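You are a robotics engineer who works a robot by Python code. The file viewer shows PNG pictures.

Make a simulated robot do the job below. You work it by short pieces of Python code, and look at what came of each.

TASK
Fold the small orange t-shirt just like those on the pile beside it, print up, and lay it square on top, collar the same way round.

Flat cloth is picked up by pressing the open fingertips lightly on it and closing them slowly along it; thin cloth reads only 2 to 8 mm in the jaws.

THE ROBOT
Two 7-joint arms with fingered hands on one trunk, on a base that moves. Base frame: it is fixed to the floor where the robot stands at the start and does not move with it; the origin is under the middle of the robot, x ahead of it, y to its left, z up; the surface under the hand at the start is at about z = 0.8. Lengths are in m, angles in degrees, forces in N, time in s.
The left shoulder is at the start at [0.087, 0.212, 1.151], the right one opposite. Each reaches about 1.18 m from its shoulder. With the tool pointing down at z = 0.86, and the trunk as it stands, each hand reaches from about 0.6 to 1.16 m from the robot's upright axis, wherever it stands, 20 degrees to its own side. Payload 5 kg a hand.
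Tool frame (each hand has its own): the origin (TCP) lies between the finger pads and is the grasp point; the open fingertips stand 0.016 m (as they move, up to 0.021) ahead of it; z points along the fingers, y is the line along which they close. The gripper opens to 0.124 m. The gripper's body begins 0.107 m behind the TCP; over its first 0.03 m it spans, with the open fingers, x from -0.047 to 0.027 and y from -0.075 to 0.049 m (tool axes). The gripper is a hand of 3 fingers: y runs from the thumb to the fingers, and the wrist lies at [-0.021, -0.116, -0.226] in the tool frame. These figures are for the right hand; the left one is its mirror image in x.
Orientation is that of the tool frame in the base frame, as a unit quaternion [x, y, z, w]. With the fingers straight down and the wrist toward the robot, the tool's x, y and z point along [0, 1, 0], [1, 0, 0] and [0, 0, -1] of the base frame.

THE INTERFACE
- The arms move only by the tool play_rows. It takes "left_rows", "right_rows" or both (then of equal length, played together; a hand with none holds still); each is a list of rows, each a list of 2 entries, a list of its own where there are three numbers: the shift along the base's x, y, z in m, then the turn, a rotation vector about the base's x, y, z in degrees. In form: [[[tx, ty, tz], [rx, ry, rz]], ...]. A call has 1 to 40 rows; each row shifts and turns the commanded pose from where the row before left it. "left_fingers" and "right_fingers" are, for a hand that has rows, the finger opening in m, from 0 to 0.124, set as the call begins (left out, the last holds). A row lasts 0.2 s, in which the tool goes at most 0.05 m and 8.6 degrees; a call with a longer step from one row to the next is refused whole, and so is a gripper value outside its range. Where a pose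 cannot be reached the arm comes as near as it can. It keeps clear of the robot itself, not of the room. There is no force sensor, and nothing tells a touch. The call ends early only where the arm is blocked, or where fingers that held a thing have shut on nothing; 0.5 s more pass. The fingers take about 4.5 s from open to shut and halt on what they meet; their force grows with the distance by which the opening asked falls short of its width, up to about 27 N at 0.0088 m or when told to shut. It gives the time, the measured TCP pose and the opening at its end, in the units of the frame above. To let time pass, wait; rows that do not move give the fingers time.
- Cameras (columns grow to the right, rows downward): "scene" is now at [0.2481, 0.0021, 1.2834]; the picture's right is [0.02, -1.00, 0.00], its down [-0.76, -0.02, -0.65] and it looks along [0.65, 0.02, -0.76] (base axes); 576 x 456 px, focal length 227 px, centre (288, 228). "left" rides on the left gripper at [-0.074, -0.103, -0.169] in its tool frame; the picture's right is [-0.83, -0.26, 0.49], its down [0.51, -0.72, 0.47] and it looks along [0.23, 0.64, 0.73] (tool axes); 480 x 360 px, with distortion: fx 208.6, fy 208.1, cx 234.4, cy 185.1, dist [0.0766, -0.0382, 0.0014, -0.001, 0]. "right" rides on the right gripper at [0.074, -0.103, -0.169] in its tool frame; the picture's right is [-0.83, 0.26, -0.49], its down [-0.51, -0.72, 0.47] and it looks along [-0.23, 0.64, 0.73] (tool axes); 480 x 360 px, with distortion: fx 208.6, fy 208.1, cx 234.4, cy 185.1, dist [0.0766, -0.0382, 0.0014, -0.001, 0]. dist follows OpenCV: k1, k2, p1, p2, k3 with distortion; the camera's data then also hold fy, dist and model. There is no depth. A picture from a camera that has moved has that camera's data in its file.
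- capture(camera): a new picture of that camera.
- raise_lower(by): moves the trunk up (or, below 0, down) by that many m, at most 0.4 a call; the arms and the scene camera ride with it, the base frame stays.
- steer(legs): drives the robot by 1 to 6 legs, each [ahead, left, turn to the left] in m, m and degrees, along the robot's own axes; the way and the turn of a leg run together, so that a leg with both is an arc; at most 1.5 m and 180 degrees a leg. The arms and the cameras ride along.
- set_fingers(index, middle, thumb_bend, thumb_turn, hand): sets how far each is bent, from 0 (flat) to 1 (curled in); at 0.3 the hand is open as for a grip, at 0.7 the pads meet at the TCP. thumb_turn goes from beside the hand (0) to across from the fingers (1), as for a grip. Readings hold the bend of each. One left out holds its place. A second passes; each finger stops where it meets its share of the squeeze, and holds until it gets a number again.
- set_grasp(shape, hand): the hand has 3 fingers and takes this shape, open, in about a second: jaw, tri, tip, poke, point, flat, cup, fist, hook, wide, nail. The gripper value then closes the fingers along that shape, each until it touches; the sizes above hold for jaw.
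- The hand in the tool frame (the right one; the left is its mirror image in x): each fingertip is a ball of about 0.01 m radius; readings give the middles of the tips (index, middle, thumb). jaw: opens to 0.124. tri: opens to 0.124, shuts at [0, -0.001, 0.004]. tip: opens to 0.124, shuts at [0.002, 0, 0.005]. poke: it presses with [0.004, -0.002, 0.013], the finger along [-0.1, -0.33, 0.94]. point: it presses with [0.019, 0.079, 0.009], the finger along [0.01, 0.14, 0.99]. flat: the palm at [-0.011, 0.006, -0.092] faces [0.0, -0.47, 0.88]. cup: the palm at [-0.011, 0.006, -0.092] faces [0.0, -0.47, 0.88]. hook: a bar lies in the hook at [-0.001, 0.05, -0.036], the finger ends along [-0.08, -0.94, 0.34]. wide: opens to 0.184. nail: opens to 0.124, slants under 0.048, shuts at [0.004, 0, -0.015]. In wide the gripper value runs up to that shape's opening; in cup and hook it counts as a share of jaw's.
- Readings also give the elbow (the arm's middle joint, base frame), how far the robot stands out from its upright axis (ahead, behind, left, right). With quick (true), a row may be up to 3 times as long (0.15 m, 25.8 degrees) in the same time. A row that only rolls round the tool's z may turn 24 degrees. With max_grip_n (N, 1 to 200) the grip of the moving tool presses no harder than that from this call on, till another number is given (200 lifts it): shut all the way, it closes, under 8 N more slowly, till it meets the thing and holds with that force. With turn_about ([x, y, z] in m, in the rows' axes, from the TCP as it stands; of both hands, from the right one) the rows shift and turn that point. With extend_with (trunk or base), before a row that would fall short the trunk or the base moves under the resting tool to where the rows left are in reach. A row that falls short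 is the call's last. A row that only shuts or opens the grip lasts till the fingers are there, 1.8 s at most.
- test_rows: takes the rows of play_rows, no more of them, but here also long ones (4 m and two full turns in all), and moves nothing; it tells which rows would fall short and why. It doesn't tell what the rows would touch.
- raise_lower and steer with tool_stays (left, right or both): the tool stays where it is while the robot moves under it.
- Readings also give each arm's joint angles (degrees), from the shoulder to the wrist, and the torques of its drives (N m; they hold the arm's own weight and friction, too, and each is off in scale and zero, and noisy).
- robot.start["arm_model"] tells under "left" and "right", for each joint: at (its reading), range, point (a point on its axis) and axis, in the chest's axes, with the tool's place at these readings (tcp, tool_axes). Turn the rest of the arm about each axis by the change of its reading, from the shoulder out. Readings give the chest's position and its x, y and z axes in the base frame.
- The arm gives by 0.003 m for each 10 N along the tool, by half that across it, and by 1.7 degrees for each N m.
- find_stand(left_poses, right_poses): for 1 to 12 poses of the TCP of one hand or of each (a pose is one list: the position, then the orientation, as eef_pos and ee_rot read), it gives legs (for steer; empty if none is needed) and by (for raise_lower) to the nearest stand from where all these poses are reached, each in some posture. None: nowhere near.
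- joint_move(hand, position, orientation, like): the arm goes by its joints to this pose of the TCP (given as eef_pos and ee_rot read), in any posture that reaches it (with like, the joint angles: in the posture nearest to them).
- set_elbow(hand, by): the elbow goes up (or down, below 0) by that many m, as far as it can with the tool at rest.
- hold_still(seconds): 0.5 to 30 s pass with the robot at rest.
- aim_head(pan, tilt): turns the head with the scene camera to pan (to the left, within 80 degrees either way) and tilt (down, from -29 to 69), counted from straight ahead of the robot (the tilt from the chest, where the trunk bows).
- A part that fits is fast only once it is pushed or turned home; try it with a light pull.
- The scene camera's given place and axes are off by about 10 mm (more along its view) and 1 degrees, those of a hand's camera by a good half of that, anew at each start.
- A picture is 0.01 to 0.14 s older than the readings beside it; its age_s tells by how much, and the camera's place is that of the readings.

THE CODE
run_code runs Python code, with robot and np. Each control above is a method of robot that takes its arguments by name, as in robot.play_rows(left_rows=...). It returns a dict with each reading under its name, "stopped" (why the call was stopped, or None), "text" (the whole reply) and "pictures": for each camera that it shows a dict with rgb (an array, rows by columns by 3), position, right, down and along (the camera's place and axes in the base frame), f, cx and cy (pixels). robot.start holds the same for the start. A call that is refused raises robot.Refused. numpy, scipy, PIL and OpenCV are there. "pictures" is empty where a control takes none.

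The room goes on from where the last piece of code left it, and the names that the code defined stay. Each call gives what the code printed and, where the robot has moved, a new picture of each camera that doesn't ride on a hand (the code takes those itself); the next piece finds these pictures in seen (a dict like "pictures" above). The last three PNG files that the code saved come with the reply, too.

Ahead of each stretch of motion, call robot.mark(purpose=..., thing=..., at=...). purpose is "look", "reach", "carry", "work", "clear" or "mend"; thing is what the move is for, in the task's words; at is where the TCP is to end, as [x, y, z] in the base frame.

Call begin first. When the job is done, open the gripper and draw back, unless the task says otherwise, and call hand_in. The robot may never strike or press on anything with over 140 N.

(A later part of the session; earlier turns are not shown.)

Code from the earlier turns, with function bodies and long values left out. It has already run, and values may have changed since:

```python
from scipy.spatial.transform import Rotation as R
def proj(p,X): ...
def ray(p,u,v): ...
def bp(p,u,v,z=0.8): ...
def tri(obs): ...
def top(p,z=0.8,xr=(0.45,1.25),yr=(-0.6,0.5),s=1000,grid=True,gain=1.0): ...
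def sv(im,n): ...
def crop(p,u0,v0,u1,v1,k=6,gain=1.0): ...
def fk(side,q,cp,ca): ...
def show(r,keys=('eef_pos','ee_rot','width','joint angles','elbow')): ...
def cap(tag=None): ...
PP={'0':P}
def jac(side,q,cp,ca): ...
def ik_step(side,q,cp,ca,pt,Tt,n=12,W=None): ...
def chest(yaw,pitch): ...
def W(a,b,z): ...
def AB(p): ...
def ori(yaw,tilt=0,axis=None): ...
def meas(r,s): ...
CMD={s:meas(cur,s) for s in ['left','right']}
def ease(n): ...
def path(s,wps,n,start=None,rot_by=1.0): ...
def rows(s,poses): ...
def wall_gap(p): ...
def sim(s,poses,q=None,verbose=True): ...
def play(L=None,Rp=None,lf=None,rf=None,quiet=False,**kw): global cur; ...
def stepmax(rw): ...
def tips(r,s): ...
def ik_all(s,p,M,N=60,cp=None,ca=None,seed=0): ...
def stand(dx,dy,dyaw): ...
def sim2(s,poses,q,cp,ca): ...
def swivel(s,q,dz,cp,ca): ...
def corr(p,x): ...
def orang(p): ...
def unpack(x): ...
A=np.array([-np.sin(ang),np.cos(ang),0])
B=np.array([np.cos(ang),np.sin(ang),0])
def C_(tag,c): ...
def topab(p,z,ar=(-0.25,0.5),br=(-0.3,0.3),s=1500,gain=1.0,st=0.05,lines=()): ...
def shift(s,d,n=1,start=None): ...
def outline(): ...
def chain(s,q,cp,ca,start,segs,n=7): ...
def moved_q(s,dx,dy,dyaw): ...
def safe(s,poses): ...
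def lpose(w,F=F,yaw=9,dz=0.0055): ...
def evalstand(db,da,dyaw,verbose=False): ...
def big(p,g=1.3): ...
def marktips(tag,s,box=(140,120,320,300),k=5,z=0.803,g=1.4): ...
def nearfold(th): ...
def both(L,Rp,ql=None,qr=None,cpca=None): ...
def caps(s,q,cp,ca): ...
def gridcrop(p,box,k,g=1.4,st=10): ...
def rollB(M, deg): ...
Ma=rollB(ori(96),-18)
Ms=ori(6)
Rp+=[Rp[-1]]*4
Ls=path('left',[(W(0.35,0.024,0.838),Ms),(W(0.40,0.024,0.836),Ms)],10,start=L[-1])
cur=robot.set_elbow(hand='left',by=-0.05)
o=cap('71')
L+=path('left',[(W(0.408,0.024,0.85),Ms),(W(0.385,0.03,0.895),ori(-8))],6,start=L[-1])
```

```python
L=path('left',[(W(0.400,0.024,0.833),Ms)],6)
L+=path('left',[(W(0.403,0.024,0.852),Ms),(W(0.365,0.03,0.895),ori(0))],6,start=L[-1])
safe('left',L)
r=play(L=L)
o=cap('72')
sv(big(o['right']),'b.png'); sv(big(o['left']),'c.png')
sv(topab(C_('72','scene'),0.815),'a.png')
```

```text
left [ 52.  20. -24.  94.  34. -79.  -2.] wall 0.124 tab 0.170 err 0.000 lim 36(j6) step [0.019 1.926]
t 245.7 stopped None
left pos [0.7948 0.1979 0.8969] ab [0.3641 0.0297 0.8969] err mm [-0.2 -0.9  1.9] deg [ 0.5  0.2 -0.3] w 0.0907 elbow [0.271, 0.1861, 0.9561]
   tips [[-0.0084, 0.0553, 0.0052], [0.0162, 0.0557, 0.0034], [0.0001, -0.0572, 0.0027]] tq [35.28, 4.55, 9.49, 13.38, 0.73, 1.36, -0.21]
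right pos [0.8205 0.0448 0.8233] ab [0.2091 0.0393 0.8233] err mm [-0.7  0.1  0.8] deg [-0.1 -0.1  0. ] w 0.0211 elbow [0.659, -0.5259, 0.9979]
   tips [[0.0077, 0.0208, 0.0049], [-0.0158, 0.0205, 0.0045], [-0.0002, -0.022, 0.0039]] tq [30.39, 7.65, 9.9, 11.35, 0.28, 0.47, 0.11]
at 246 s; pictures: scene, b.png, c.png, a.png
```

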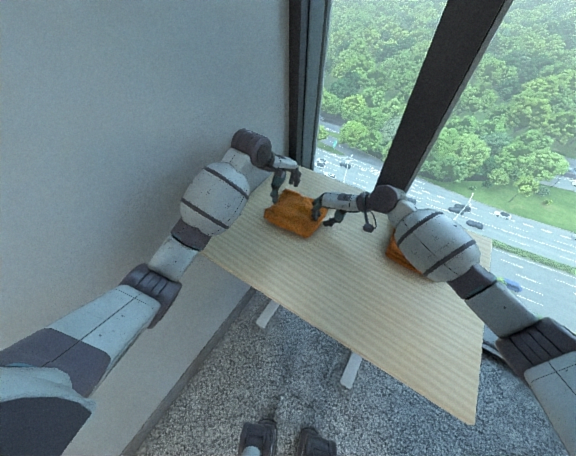

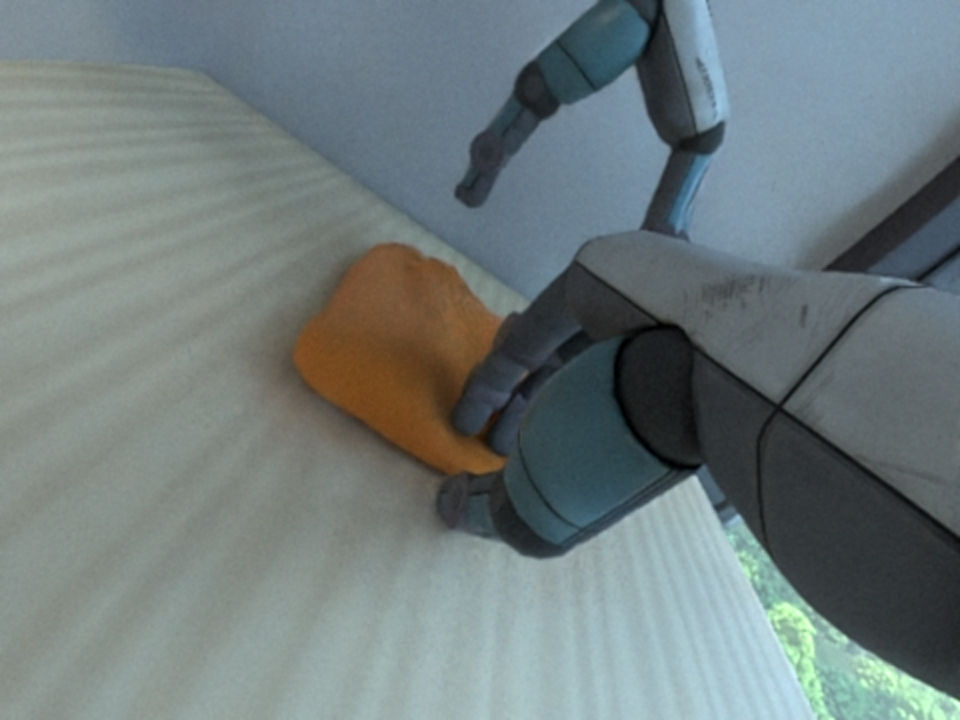

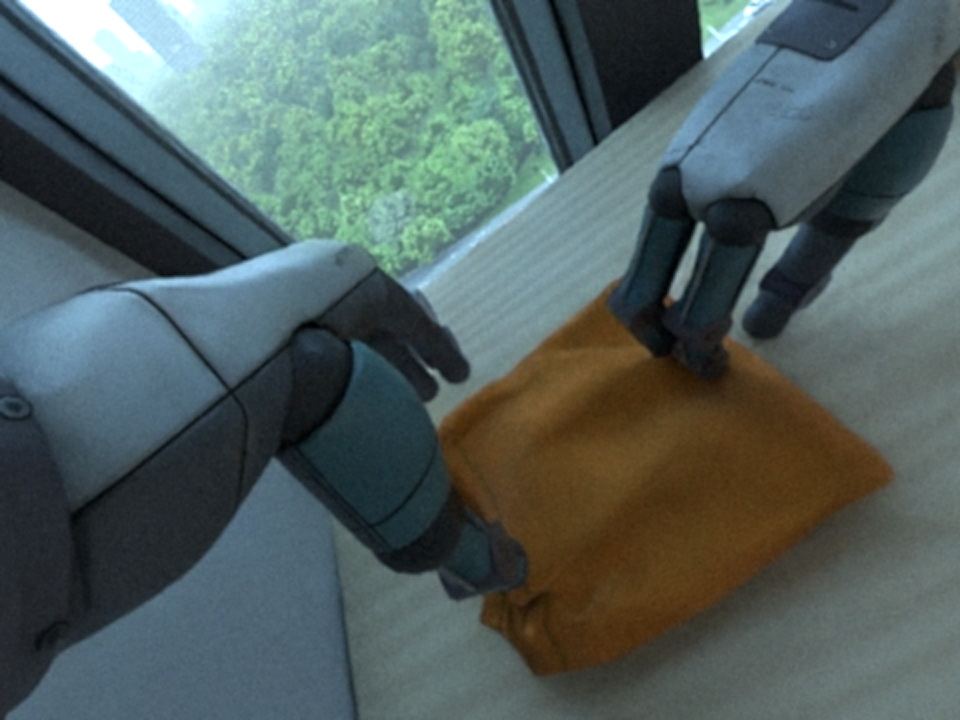

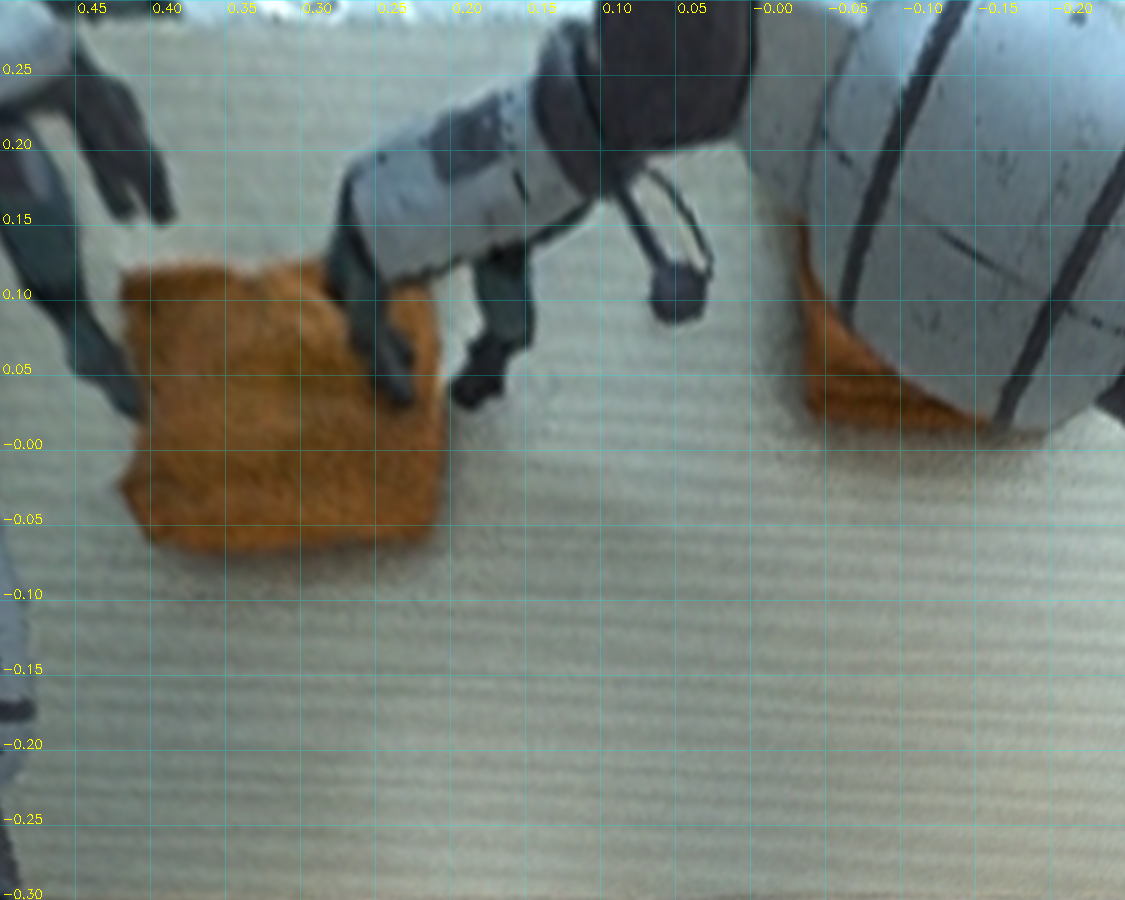

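```python
pl=C_('72','left')
sv(topab(pl,0.82,ar=(0.15,0.46),br=(-0.1,0.16),s=3000,gain=1.5),'a.png')
Rz=lambda d: R.from_euler('z',d,degrees=True).as_matrix()
HW=0.06
def pk(c,psi,phi,hw=HW):
    """c: centre (a,b,z) between the TCPs; psi: turn; phi: roll"""
    C=W(*c); u=Rz(psi)@B
    return (C+hw*u,Rz(psi)@rollB(ori(-84),phi)),(C-hw*u,Rz(psi)@rollB(ori(96),phi))
def pkpath(keys,n):
    from scipy.interpolate import PchipInterpolator
    K=np.array([list(k[0])+[k[1],k[2]] for k in keys],float)
    dd=np.maximum(np.linalg.norm(np.diff(K[:,:3],axis=0),axis=1),0.004*np.linalg.norm(np.diff(K[:,3:],axis=0),axis=1))
    u=np.r_[0,np.cumsum(dd)]/dd.sum(); f=PchipInterpolator(u,K)
    out=[pk(v[:3],v[3],v[4]) for v in f(np.clip(ease(n),0,1))]
    return [x[0] for x in out],[x[1] for x in out]
cp=np.array(cur['chest position']); ca=cur['chest axes']
g=pk((0.222,0.029,0.821),0,-11); gh=pk((0.222,0.029,0.86),0,-11)
L0=path('left',[(W(0.30,0.06,0.90),rollB(ori(-45),-5)),gh[0],g[0]],16)
R0=path('right',[(W(0.205,0.03,0.86),Ma),gh[1],g[1]],16)
segs=[(L0,R0),
 pkpath([((0.222,0.029,0.821),0,-11),((0.235,0.029,0.822),0,-24)],4),
 pkpath([((0.235,0.029,0.822),0,-24),((0.24,0.029,0.93),0,-15),((0.21,0.035,1.04),8,0)],8),
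 pkpath([((0.21,0.035,1.04),8,0),((0.08,0.12,1.10),45,20),((-0.08,0.235,1.10),82,33),((-0.121,0.25,1.07),90,36)],14),
 pkpath([((-0.121,0.25,1.07),90,36),((-0.121,0.16,0.99),90,42),((-0.121,0.04,0.88),90,48)],10)]
ql=np.array(cur['left_joint angles']); qr=np.array(cur['right_joint angles'])
for L,Rp in segs:
    a=sim2('left',L,ql,cp,ca); b=sim2('right',Rp,qr,cp,ca); c_=both(L,Rp,ql,qr)[0]; ql,qr=a[0],b[0]
    print('L',np.round(ql),a[1],'\nR',np.round(qr),b[1],c_,'wristR',AB(fk('right',qr,cp,ca)[2][5]))
```

```text
L [ 73.   6. -46.  55.  64. -91. -80.] wall 0.133 tab 0.204 err 0.000 lim 22(j6) 
R [ 56.  33. -53.  97.  67. -51. -25.] wall 0.483 tab 0.197 err 0.000 lim 44(j4) (np.float64(0.012), 15, 'fing', 'fing') wristR [ 0.0653 -0.0096  1.0202]
L [ 74.   6. -52.  58.  56. -92. -75.] wall 0.210 tab 0.255 err 0.000 lim 23(j6) 
R [ 51.  33. -49.  96.  78. -40. -38.] wall 0.488 tab 0.175 err 0.000 lim 47(j4) (np.float64(0.012), 3, 'fing', 'fing') wristR [ 0.0375 -0.0096  0.9808]
L [  79.    8.  -35.   66.   74. -101.  -63.] wall 0.180 tab 0.265 err 0.000 lim 13(j6) 
R [ 76.  33. -52. 103.  78. -77. -18.] wall 0.459 tab 0.179 err 0.000 lim 38(j6) (np.float64(0.012), 7, 'fing', 'fing') wristR [0.0899 0.0129 1.2655]
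L [ 57. -20. -36.  80. -17. -53.  24.] wall 0.181 tab 0.185 err 0.000 lim 3(j2) 
R [  90.   54.  -61.   83.   78. -103. -132.] wall 0.460 tab 0.316 err 0.000 lim 6(j6) (np.float64(0.012), 13, 'fing', 'fing') wristR [-0.1597  0.2111  1.3205]
L [ 21.  -8. -42. 101. -44. -28.  37.] wall 0.391 tab 0.089 err 0.000 lim 3(j2) 
R [  67.   69.  -68.  121.   58.  -79. -105.] wall 0.708 tab 0.317 err 0.000 lim 13(j6) (np.float64(0.012), 9, 'fing', 'fing') wristR [-0.1597 -0.0501  1.1169]
at 246 s; pictures: a.png
```

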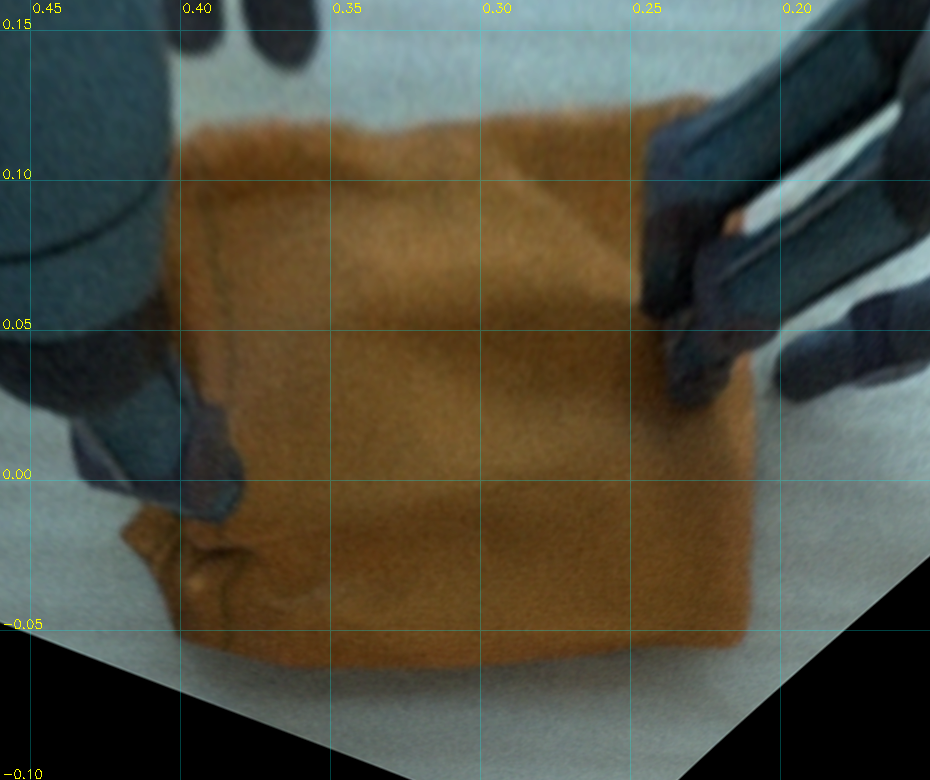

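```python
PSI0=2.3; c0=(0.2235,0.031)
gh=pk((c0[0],c0[1],0.846),PSI0,-11)
L0=path('left',[(W(0.30,0.07,0.90),rollB(ori(-42),-5)),(gh[0][0]+np.array([0,0,0.025])+0.006*A,Rz(8)@gh[0][1]),gh[0]],16)
R0=path('right',[(W(0.205,0.037,0.852),Ma),(W(0.215,-0.02,0.862),gh[1][1]),gh[1]],12); R0+=[R0[-1]]*4
safe('left',L0); safe('right',R0); print(both(L0,R0)[0])
t=robot.test_rows(left_rows=rows('left',L0),right_rows=rows('right',R0)); print(t['text'][:200])
robot.mark(purpose='reach',thing='fold edge of the folded orange t-shirt',at=[float(x) for x in gh[0][0]-np.array([0,0,0.025])])
r=play(L=L0,Rp=R0,lf=0.036,rf=0.036)
o=cap('73')
for s in ['left','right']: print([AB(t).round(4) for t in tips(cur,s)])
sv(big(o['right']),'b.png'); sv(big(o['left']),'c.png')
sv(np.hstack([topab(C_('73',s),0.815,ar=(0.15,0.46),br=(-0.1,0.16),s=2000,gain=1.4) for s in ('left','right')]),'a.png')
```

```text
left [ 73.   7. -45.  58.  64. -92. -76.] wall 0.136 tab 0.201 err 0.000 lim 23(j6) step [0.02  7.707]
right [ 58.  33. -53.  98.  70. -54. -27.] wall 0.483 tab 0.199 err 0.000 lim 46(j4) step [0.017 1.677]
(np.float64(0.012), 15, 'fing', 'fing')
every row is in reach
left fingertips at the last pose, as now bent (base frame): [[0.869, 0.012, 0.832], [0.893, 0.015, 0.833], [0.862, 0.122, 0.855]]
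right fingertips at the last pose, as now bent (
t 249.2 stopped None
left pos [0.87   0.066  0.8468] ab [0.225  0.0907 0.8468] err mm [-0.1 -0.9  0.8] deg [ 0.2 -0.2 -0.4] w 0.0373 elbow [0.4392, 0.1399, 1.056]
   tips [[-0.0085, 0.0273, 0.0054], [0.016, 0.0276, 0.0056], [0.0003, -0.028, 0.0036]] tq [46.57, -4.63, 8.37, 13.88, 1.48, -0.04, -0.2]
right pos [0.751  0.0495 0.8442] ab [ 0.2211 -0.0294  0.8442] err mm [-0.4 -0.1 -1.8] deg [-0.  -0.3  0.1] w 0.0359 elbow [0.6681, -0.526, 1.0083]
   tips [[0.0076, 0.0283, 0.0044], [-0.0155, 0.0285, 0.0051], [0.0001, -0.0283, 0.0038]] tq [31.7, 4.97, 12.7, 12.35, 0.87, 1.44, 0.11]
[array([0.199 , 0.0831, 0.8362]), array([0.1996, 0.1076, 0.836 ]), array([0.2532, 0.0901, 0.8487])]
[array([ 0.2494, -0.0381,  0.8452]), array([ 0.2506, -0.0151,  0.8447]), array([ 0.194 , -0.0283,  0.8351])]
at 249 s; pictures: scene, b.png, c.png, a.png
```

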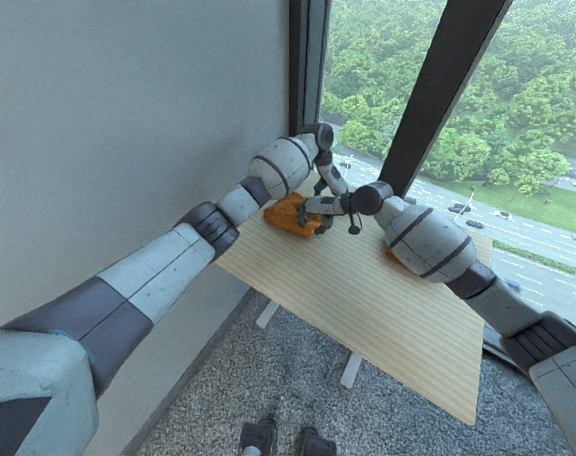

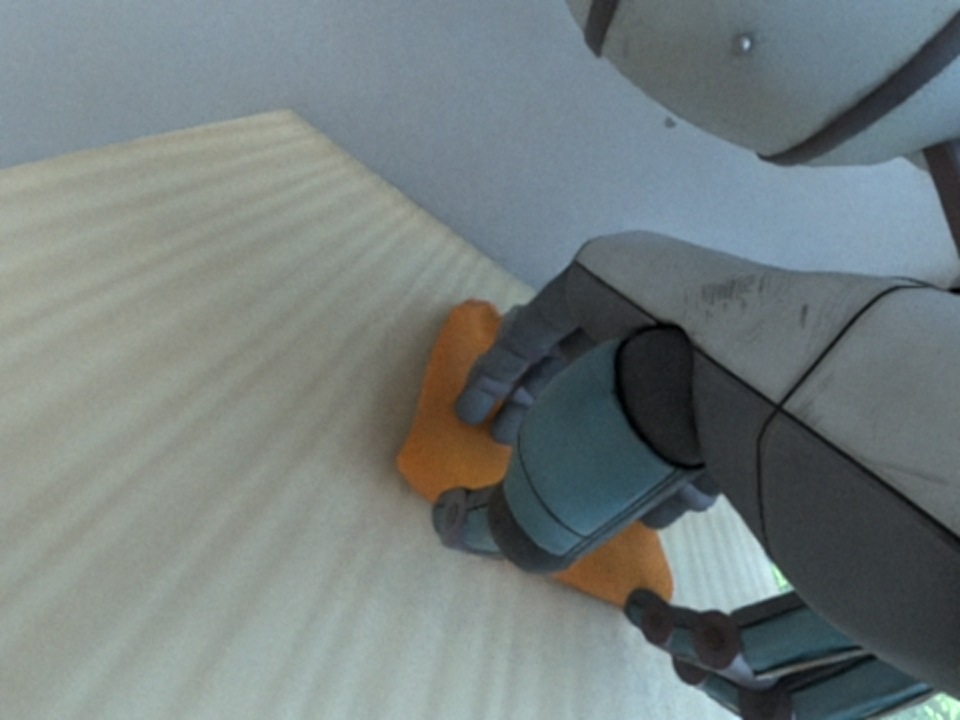

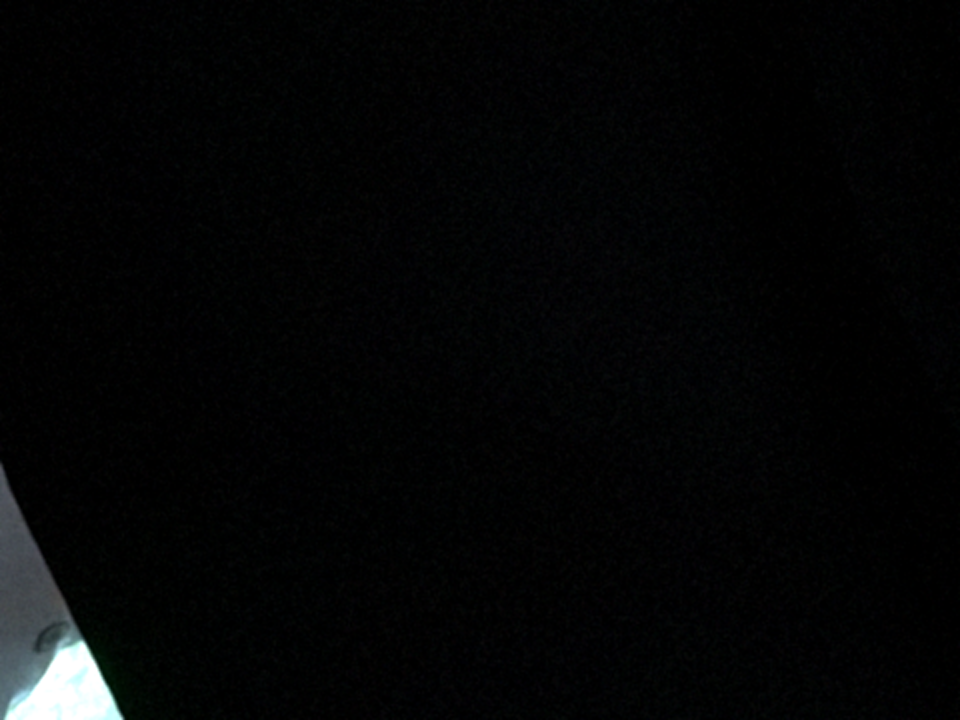

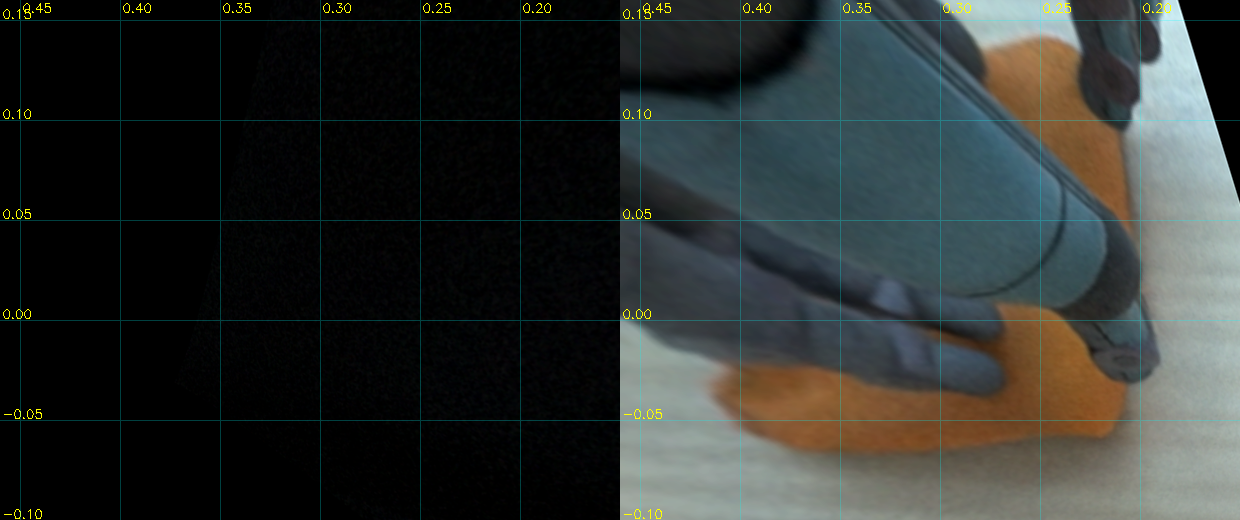

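```python
cp=np.array(cur['chest position']); ca=cur['chest axes']
def camgap(s,q):
    p,M,pts=fk(s,q,cp,ca)[:3]; sg=1 if s=='right' else -1
    c=p+M@np.array([sg*0.074,-0.103,-0.169]); w=pts[5]; e=pts[4]; u=(e-w)/np.linalg.norm(e-w)
    al=(c-w)@u; return round(al,3),round(np.linalg.norm(c-w-al*u),3)
ql=np.array(cur['left_joint angles']); print(ql,camgap('left',ql),camgap('right',np.array(cur['right_joint angles'])))
print([AB(x).round(3) for x in fk('left',ql,cp,ca)[2]])
for dyaw in (-10,0,15,25):
  for phi in (-24,-11,0):
    for spl in (0,-10):
      M=Rz(PSI0+dyaw)@rollB(ori(-84,spl),phi)
      q,t=sim2('left',path('left',[(W(0.225,0.091,0.822),M)],5),ql,cp,ca); print(dyaw,phi,spl,np.round(q[4:]),camgap('left',q),t)
sv(crop(PP['73']['scene'],270,110,400,245,7,1.3),'a.png')
```

```text
[ 73.    6.9 -44.3  58.1  63.8 -92.4 -76.6] (np.float64(0.1), np.float64(0.049)) (np.float64(0.02), np.float64(0.11))
[array([ 0.08 , -0.654,  1.317]), array([ 0.157, -0.687,  1.317]), array([ 0.218, -0.588,  1.233]), array([ 0.344, -0.33 ,  1.056]), array([ 0.344, -0.185,  1.048]), array([0.297, 0.109, 1.09 ]), array([0.273, 0.11 , 1.041])]
-10 -24 0 [ 57. -93. -81.] (np.float64(0.101), np.float64(0.048)) wall 0.206 tab 0.257 err 0.000 lim 22(j6)
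-10 -24 -10 [ 55. -88. -84.] (np.float64(0.095), np.float64(0.058)) wall 0.191 tab 0.239 err 0.000 lim 23(j6)
-10 -11 0 [ 65. -93. -88.] (np.float64(0.099), np.float64(0.051)) wall 0.206 tab 0.257 err 0.000 lim 22(j6)
-10 -11 -10 [ 64. -88. -90.] (np.float64(0.093), np.float64(0.061)) wall 0.192 tab 0.233 err 0.000 lim 23(j6)
-10 0 0 [ 72. -95. -94.] (np.float64(0.097), np.float64(0.054)) wall 0.206 tab 0.248 err 0.000 lim 20(j6)
-10 0 -10 [ 72. -89. -95.] (np.float64(0.092), np.float64(0.063)) wall 0.196 tab 0.232 err 0.000 lim 23(j6)
0 -24 0 [ 55. -92. -72.] (np.float64(0.1), np.float64(0.051)) wall 0.206 tab 0.256 err 0.000 lim 23(j6)
0 -24 -10 [ 52. -86. -74.] (np.float64(0.095), np.float64(0.059)) wall 0.194 tab 0.235 err 0.000 lim 23(j6)
0 -11 0 [ 63. -90. -78.] (np.float64(0.099), np.float64(0.052)) wall 0.206 tab 0.250 err 0.000 lim 23(j6)
0 -11 -10 [ 61. -85. -80.] (np.float64(0.093), np.float64(0.062)) wall 0.189 tab 0.223 err 0.000 lim 23(j6)
0 0 0 [ 71. -90. -84.] (np.float64(0.098), np.float64(0.054)) wall 0.205 tab 0.246 err 0.000 lim 23(j6)
0 0 -10 [ 69. -84. -85.] (np.float64(0.091), np.float64(0.064)) wall 0.191 tab 0.215 err 0.000 lim 24(j6)
15 -24 0 [ 52. -90. -58.] (np.float64(0.093), np.float64(0.062)) wall 0.206 tab 0.252 err 0.000 lim 23(j6)
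15 -24 -10 [ 48. -85. -59.] (np.float64(0.089), np.float64(0.067)) wall 0.198 tab 0.230 err 0.000 lim 24(j6)
15 -11 0 [ 60. -86. -63.] (np.float64(0.092), np.float64(0.063)) wall 0.203 tab 0.233 err 0.000 lim 23(j6)
15 -11 -10 [ 56. -81. -64.] (np.float64(0.086), np.float64(0.071)) wall 0.188 tab 0.209 err 0.000 lim 24(j6)
15 0 0 [ 67. -84. -69.] (np.float64(0.091), np.float64(0.064)) wall 0.198 tab 0.218 err 0.000 lim 24(j6)
15 0 -10 [ 63. -78. -70.] (np.float64(0.084), np.float64(0.073)) wall 0.186 tab 0.193 err 0.000 lim 24(j6)
25 -24 0 [ 50. -89. -48.] (np.float64(0.086), np.float64(0.072)) wall 0.205 tab 0.247 err 0.000 lim 23(j6)
25 -24 -10 [ 44. -85. -49.] (np.float64(0.082), np.float64(0.075)) wall 0.199 tab 0.227 err 0.000 lim 24(j6)
25 -11 0 [ 56. -84. -53.] (np.float64(0.084), np.float64(0.074)) wall 0.200 tab 0.222 err 0.000 lim 24(j6)
25 -11 -10 [ 51. -79. -53.] (np.float64(0.078), np.float64(0.079)) wall 0.188 tab 0.201 err 0.000 lim 24(j6)
25 0 0 [ 63. -80. -58.] (np.float64(0.083), np.float64(0.075)) wall 0.194 tab 0.202 err 0.000 lim 24(j6)
25 0 -10 [ 58. -74. -59.] (np.float64(0.075), np.float64(0.082)) wall 0.185 tab 0.188 err 0.000 lim 24(j6)
at 249 s; pictures: a.png
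```

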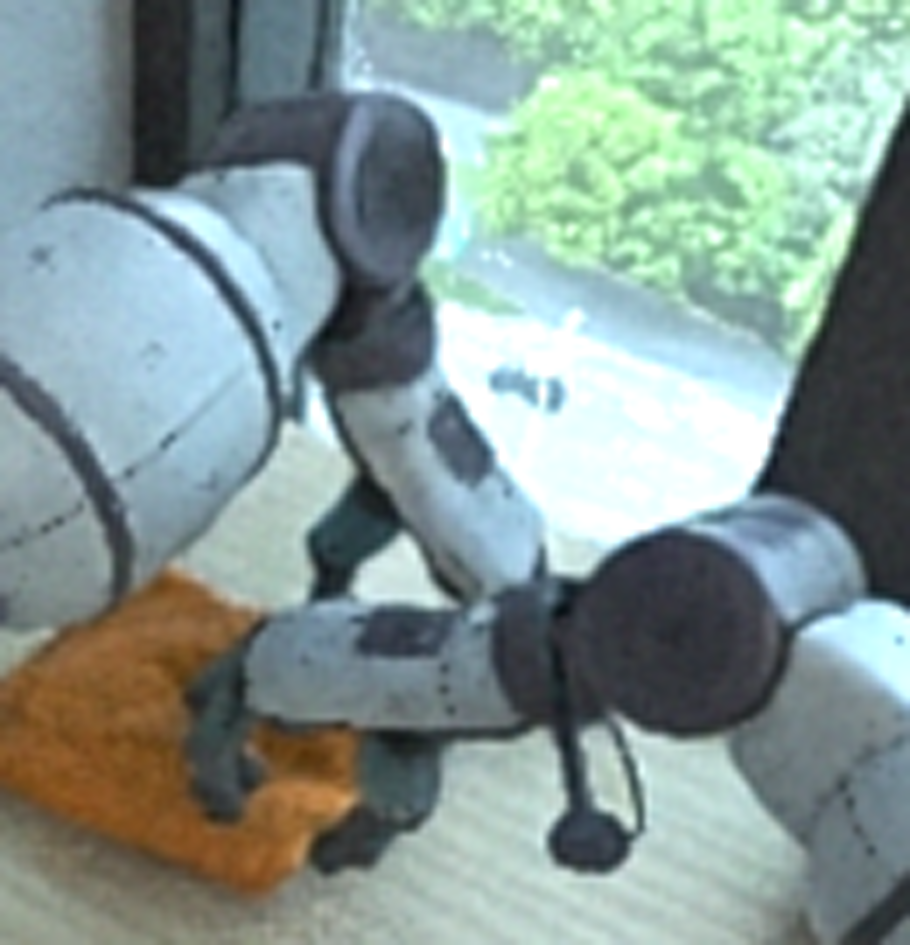

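```python
DY=18
def pkM(psi,phi): return Rz(psi)@rollB(ori(-84+DY),phi),Rz(psi)@rollB(ori(96),phi)
Ml,Mr=pkM(PSI0,-9)
L=path('left',[(W(0.224,0.087,0.838),Ml),(W(0.224,0.087,0.8195),Ml)],7)
Rp=path('right',[(W(0.2225,-0.029,0.838),Mr),(W(0.2225,-0.029,0.8205),Mr)],7)
safe('left',L); safe('right',Rp); print(both(L,Rp)[0])
r=play(L=L,Rp=Rp)
o=cap('74')
for s in ['left','right']: print([AB(t).round(4) for t in tips(cur,s)])
sv(big(o['right']),'b.png'); sv(big(o['left']),'c.png')
```

```text
left [ 67.  10. -41.  66.  59. -83. -61.] wall 0.192 tab 0.215 err 0.000 lim 23(j6) step [0.012 4.982]
right [ 58.  32. -54.  96.  68. -53. -27.] wall 0.475 tab 0.203 err 0.000 lim 46(j4) step [0.005 0.901]
(np.float64(0.004), 5, 'fing', 'fing')
t 251.1 stopped None
left pos [0.866  0.063  0.8223] ab [0.2225 0.0864 0.8223] err mm [-0.4 -1.6  2.8] deg [ 0.  -0.1 -0.2] w 0.0375 elbow [0.3991, 0.145, 1.0151]
   tips [[-0.0085, 0.0273, 0.0054], [0.016, 0.0276, 0.0056], [-0.0003, -0.0294, 0.0027]] tq [39.7, -3.4, 7.88, 12.96, 1.17, 0.33, -0.04]
right pos [0.7503 0.0515 0.8208] ab [ 0.2231 -0.0298  0.8208] err mm [-0.9  0.6  0.3] deg [ 0.  -0.4  0.2] w 0.0359 elbow [0.666, -0.5178, 1.0029]
   tips [[0.0076, 0.0283, 0.0044], [-0.0155, 0.0285, 0.0051], [0.0001, -0.0283, 0.0038]] tq [29.62, 4.34, 10.77, 11.45, 0.48, 0.85, 0.17]
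[array([0.1951, 0.0878, 0.8125]), array([0.2032, 0.1109, 0.8135]), array([0.2501, 0.076 , 0.824 ])]
[array([ 0.2514, -0.0387,  0.8208]), array([ 0.2527, -0.0156,  0.8203]), array([ 0.1958, -0.0287,  0.8126])]
at 251 s; pictures: scene, b.png, c.png
```

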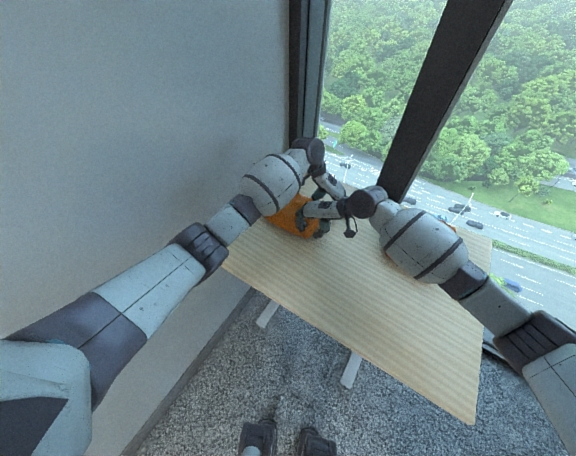

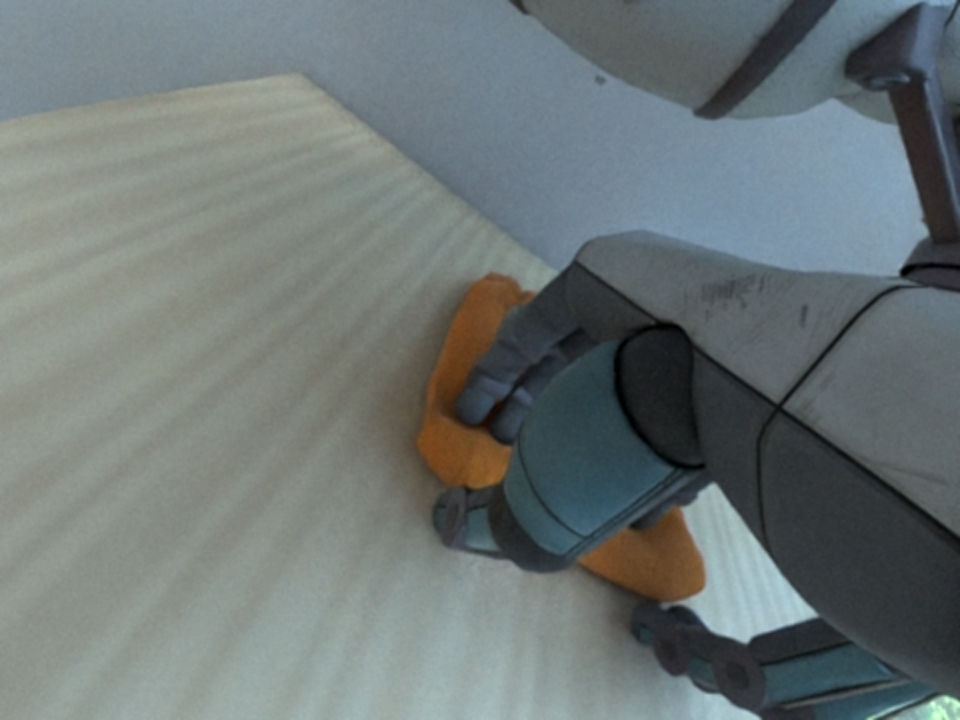

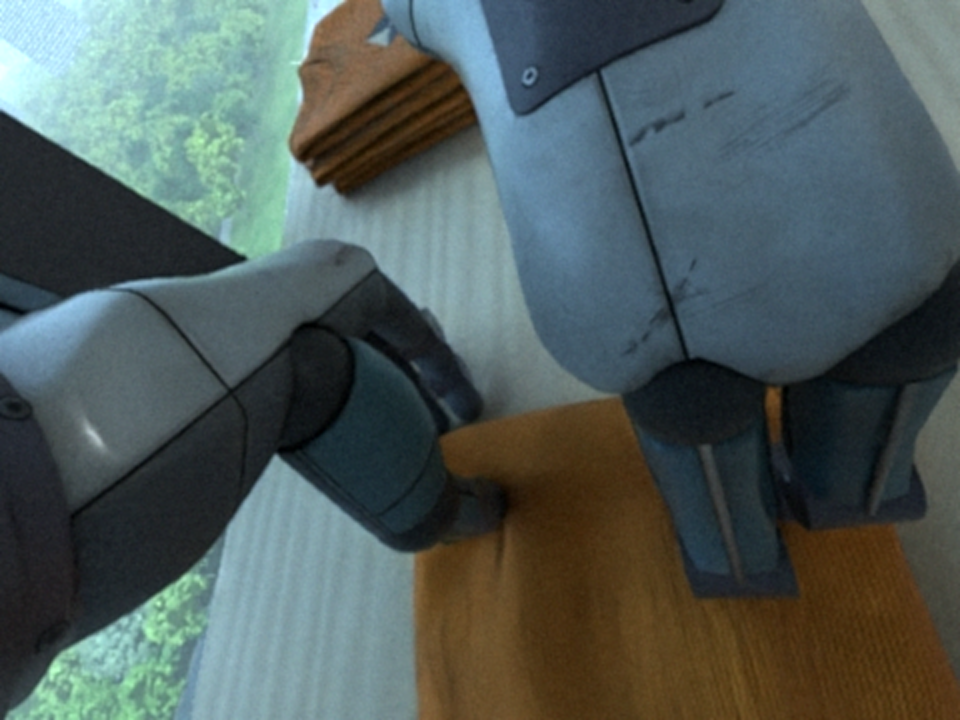

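```python
def pinchposes(n=6,w0=0.036,w1=0.010,ph0=-9,ph1=-19):
    L=[];Rp=[]
    M0=pkM(PSI0,ph0)
    Pl=CMD['left'][0]+M0[0]@np.array([0,-(w0/2+0.01),0.004]); Pr=CMD['right'][0]+M0[1]@np.array([0,(w0/2+0.01),0.004])
    for t in np.linspace(0,1,n+1)[1:]:
        w=w0+(w1-w0)*t; M=pkM(PSI0,ph0+(ph1-ph0)*t**1.5)
        L.append((Pl-M[0]@np.array([0,-(w/2+0.01),0.004]),M[0])); Rp.append((Pr-M[1]@np.array([0,(w/2+0.01),0.004]),M[1]))
    return L,Rp
L,Rp=pinchposes(); L+=[L[-1]]*3; Rp+=[Rp[-1]]*3
print(AB(L[-1][0]),AB(Rp[-1][0]))
safe('left',L); safe('right',Rp)
robot.mark(purpose='work',thing='pinch the fold edge of the folded orange t-shirt',at=[float(x) for x in L[-1][0]])
r=play(L=L,Rp=Rp,lf=0.0,rf=0.0)
o=cap('75')
for s in ['left','right']: print([AB(t).round(4) for t in tips(cur,s)])
sv(big(o['right']),'b.png'); sv(big(o['left']),'c.png')
```

```text
[0.236  0.0825 0.8189] [ 0.2353 -0.0295  0.8198]
left [ 68.  10. -46.  68.  52. -85. -57.] wall 0.192 tab 0.216 err 0.000 lim 30(j6) step [2.000e-03 2.393e+00]
right [ 54.  32. -51.  95.  76. -45. -36.] wall 0.475 tab 0.185 err 0.000 lim 48(j4) step [2.000e-03 2.393e+00]
t 253.4 stopped None
left pos [0.8596 0.0748 0.8211] ab [0.2349 0.0813 0.8211] err mm [-1.1 -1.2  2.2] deg [ 0.1 -0.2 -0.1] w 0.0 elbow [0.4, 0.15, 1.0199]
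   tips [[-0.0092, 0.0047, 0.0055], [0.0157, 0.0055, 0.0062], [0.001, -0.0199, 0.0045]] tq [41.98, -1.35, 9.49, 11.38, 0.8, 0.4, -0.28]
right pos [0.7485 0.0633 0.8212] ab [ 0.2351 -0.0304  0.8212] err mm [-0.9 -0.3  1.4] deg [ 0.1 -0.7 -0. ] w 0.0 elbow [0.6458, -0.531, 0.984]
   tips [[0.0056, 0.005, 0.0048], [-0.0149, 0.0099, 0.0047], [-0.0034, -0.0127, 0.0031]] tq [26.92, 7.41, 9.62, 10.66, 0.04, 0.52, 0.09]
[array([0.2295, 0.0742, 0.8135]), array([0.2372, 0.0979, 0.8152]), array([0.2543, 0.0753, 0.8231])]
[array([ 0.2411, -0.0362,  0.8182]), array([ 0.2465, -0.0159,  0.8202]), array([ 0.2242, -0.0265,  0.8142])]
at 254 s; pictures: scene, b.png, c.png
```

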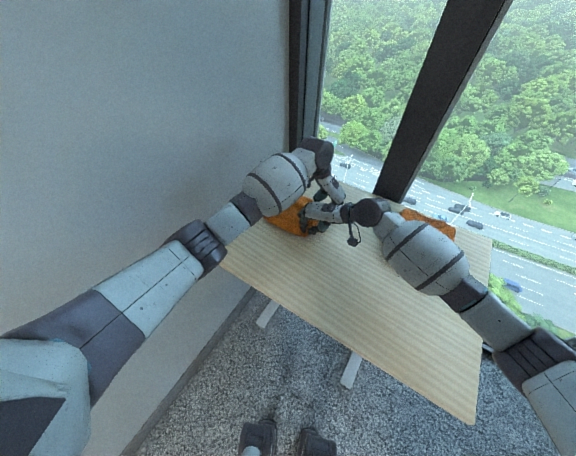

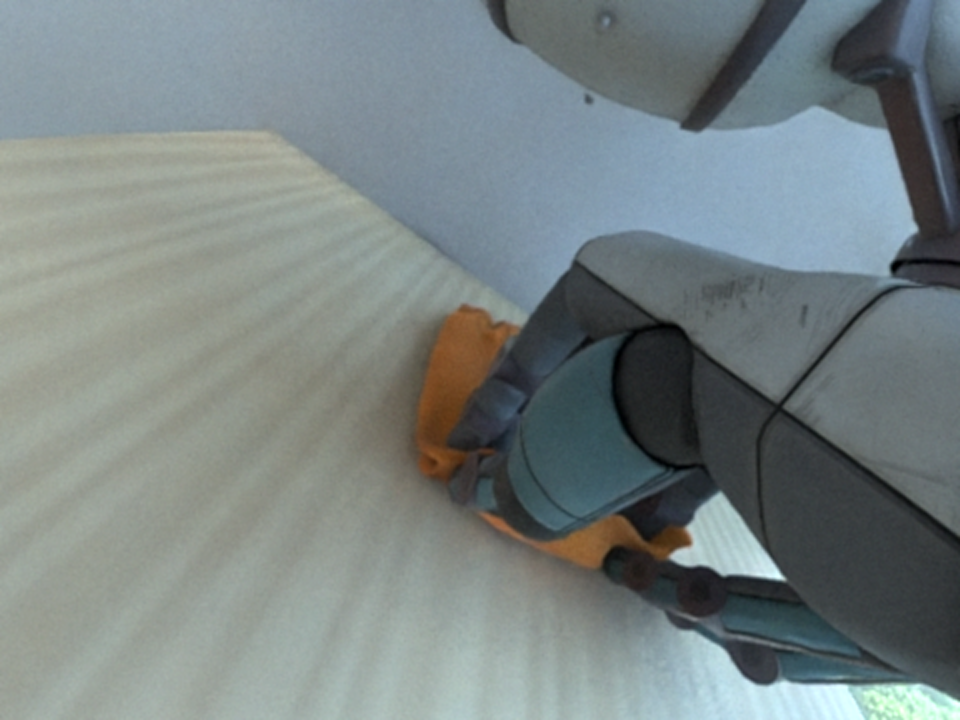

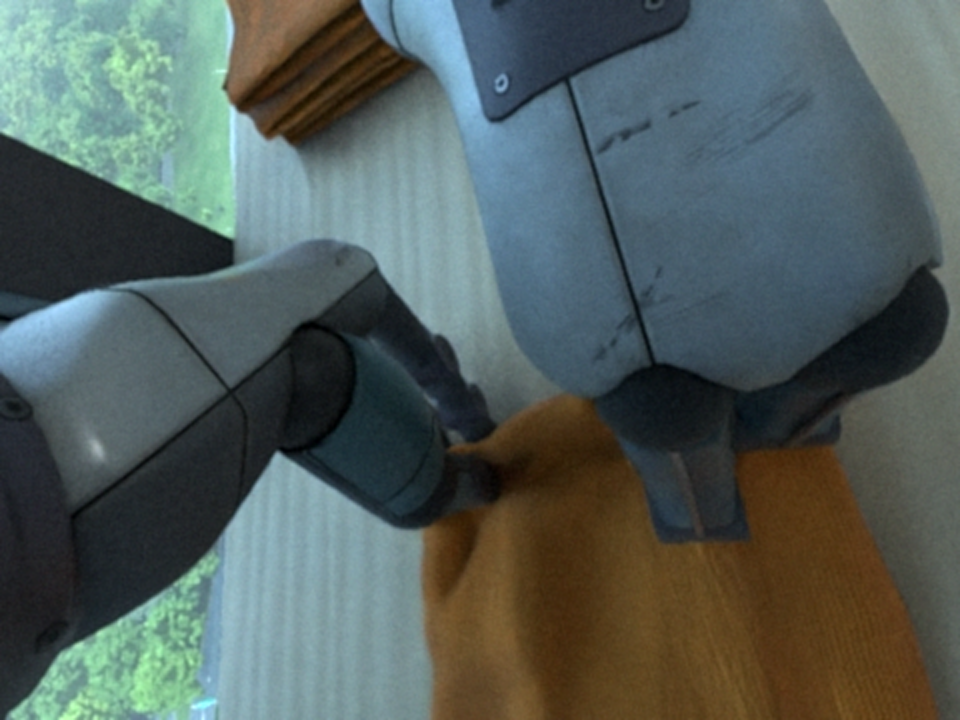

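```python
CL=CMD['left'][0]-0; CR=CMD['right'][0]-0
Cc=(CL+CR)/2; dLR=Rz(-PSI0)@((CL-CR)/2); dLR[2]=0; print(AB(Cc),dLR@A,dLR@B)
def pk(c,psi,phi,sp=1.0):
    C=W(*c); u=Rz(psi)@dLR*sp; Ml,Mr=pkM(psi,phi)
    return (C+u,Ml),(C-u,Mr)
c1=tuple(AB(Cc))
L,Rp=pkpath([(c1,PSI0,-19),((0.238,0.026,0.865),PSI0,-17),((0.236,0.026,0.915),PSI0+2,-13)],7)
safe('left',L); safe('right',Rp); print(both(L,Rp)[0])
robot.mark(purpose='carry',thing='folded orange t-shirt',at=[float(x) for x in W(-0.065,0.04,0.88)])
r=play(L=L,Rp=Rp)
o=cap('76')
sv(big(o['right']),'b.png'); sv(big(o['left']),'c.png'); sv(crop(o['scene'],250,140,390,260,7,1.2),'a.png')
```

```text
[0.2356 0.0265 0.8193] -0.0019079435879189699 0.055974763297600164
left [ 71.  11. -41.  74.  57. -91. -53.] wall 0.174 tab 0.223 err 0.000 lim 24(j6) step [0.02  1.639]
right [ 62.  33. -51. 101.  73. -57. -25.] wall 0.476 tab 0.186 err 0.000 lim 43(j4) step [0.02  1.639]
(np.float64(-0.0), 6, 'fing', 'fing')
t 255.7 stopped None
left pos [0.8591 0.0774 0.9169] ab [0.2375 0.0811 0.9169] err mm [-0.8 -0.9  1.9] deg [ 0.1 -0.  -0.1] w 0.0 elbow [0.4081, 0.1681, 1.0431]
   tips [[-0.0074, 0.0034, 0.0057], [0.0153, 0.0042, 0.006], [0.0017, -0.0179, 0.0054]] tq [44.14, -2.79, 9.89, 12.81, 1.38, 0.42, -0.32]
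right pos [0.7486 0.0621 0.914 ] ab [ 0.2339 -0.0304  0.914 ] err mm [-0.5  0.1 -1. ] deg [ 0.2 -0.1  0.1] w 0.0 elbow [0.685, -0.5161, 1.026]
   tips [[0.0056, 0.005, 0.0048], [-0.0147, 0.0092, 0.0048], [-0.0034, -0.0127, 0.0031]] tq [33.0, 4.04, 13.02, 11.72, 0.76, 1.3, 0.26]
at 256 s; pictures: scene, b.png, c.png, a.png
```

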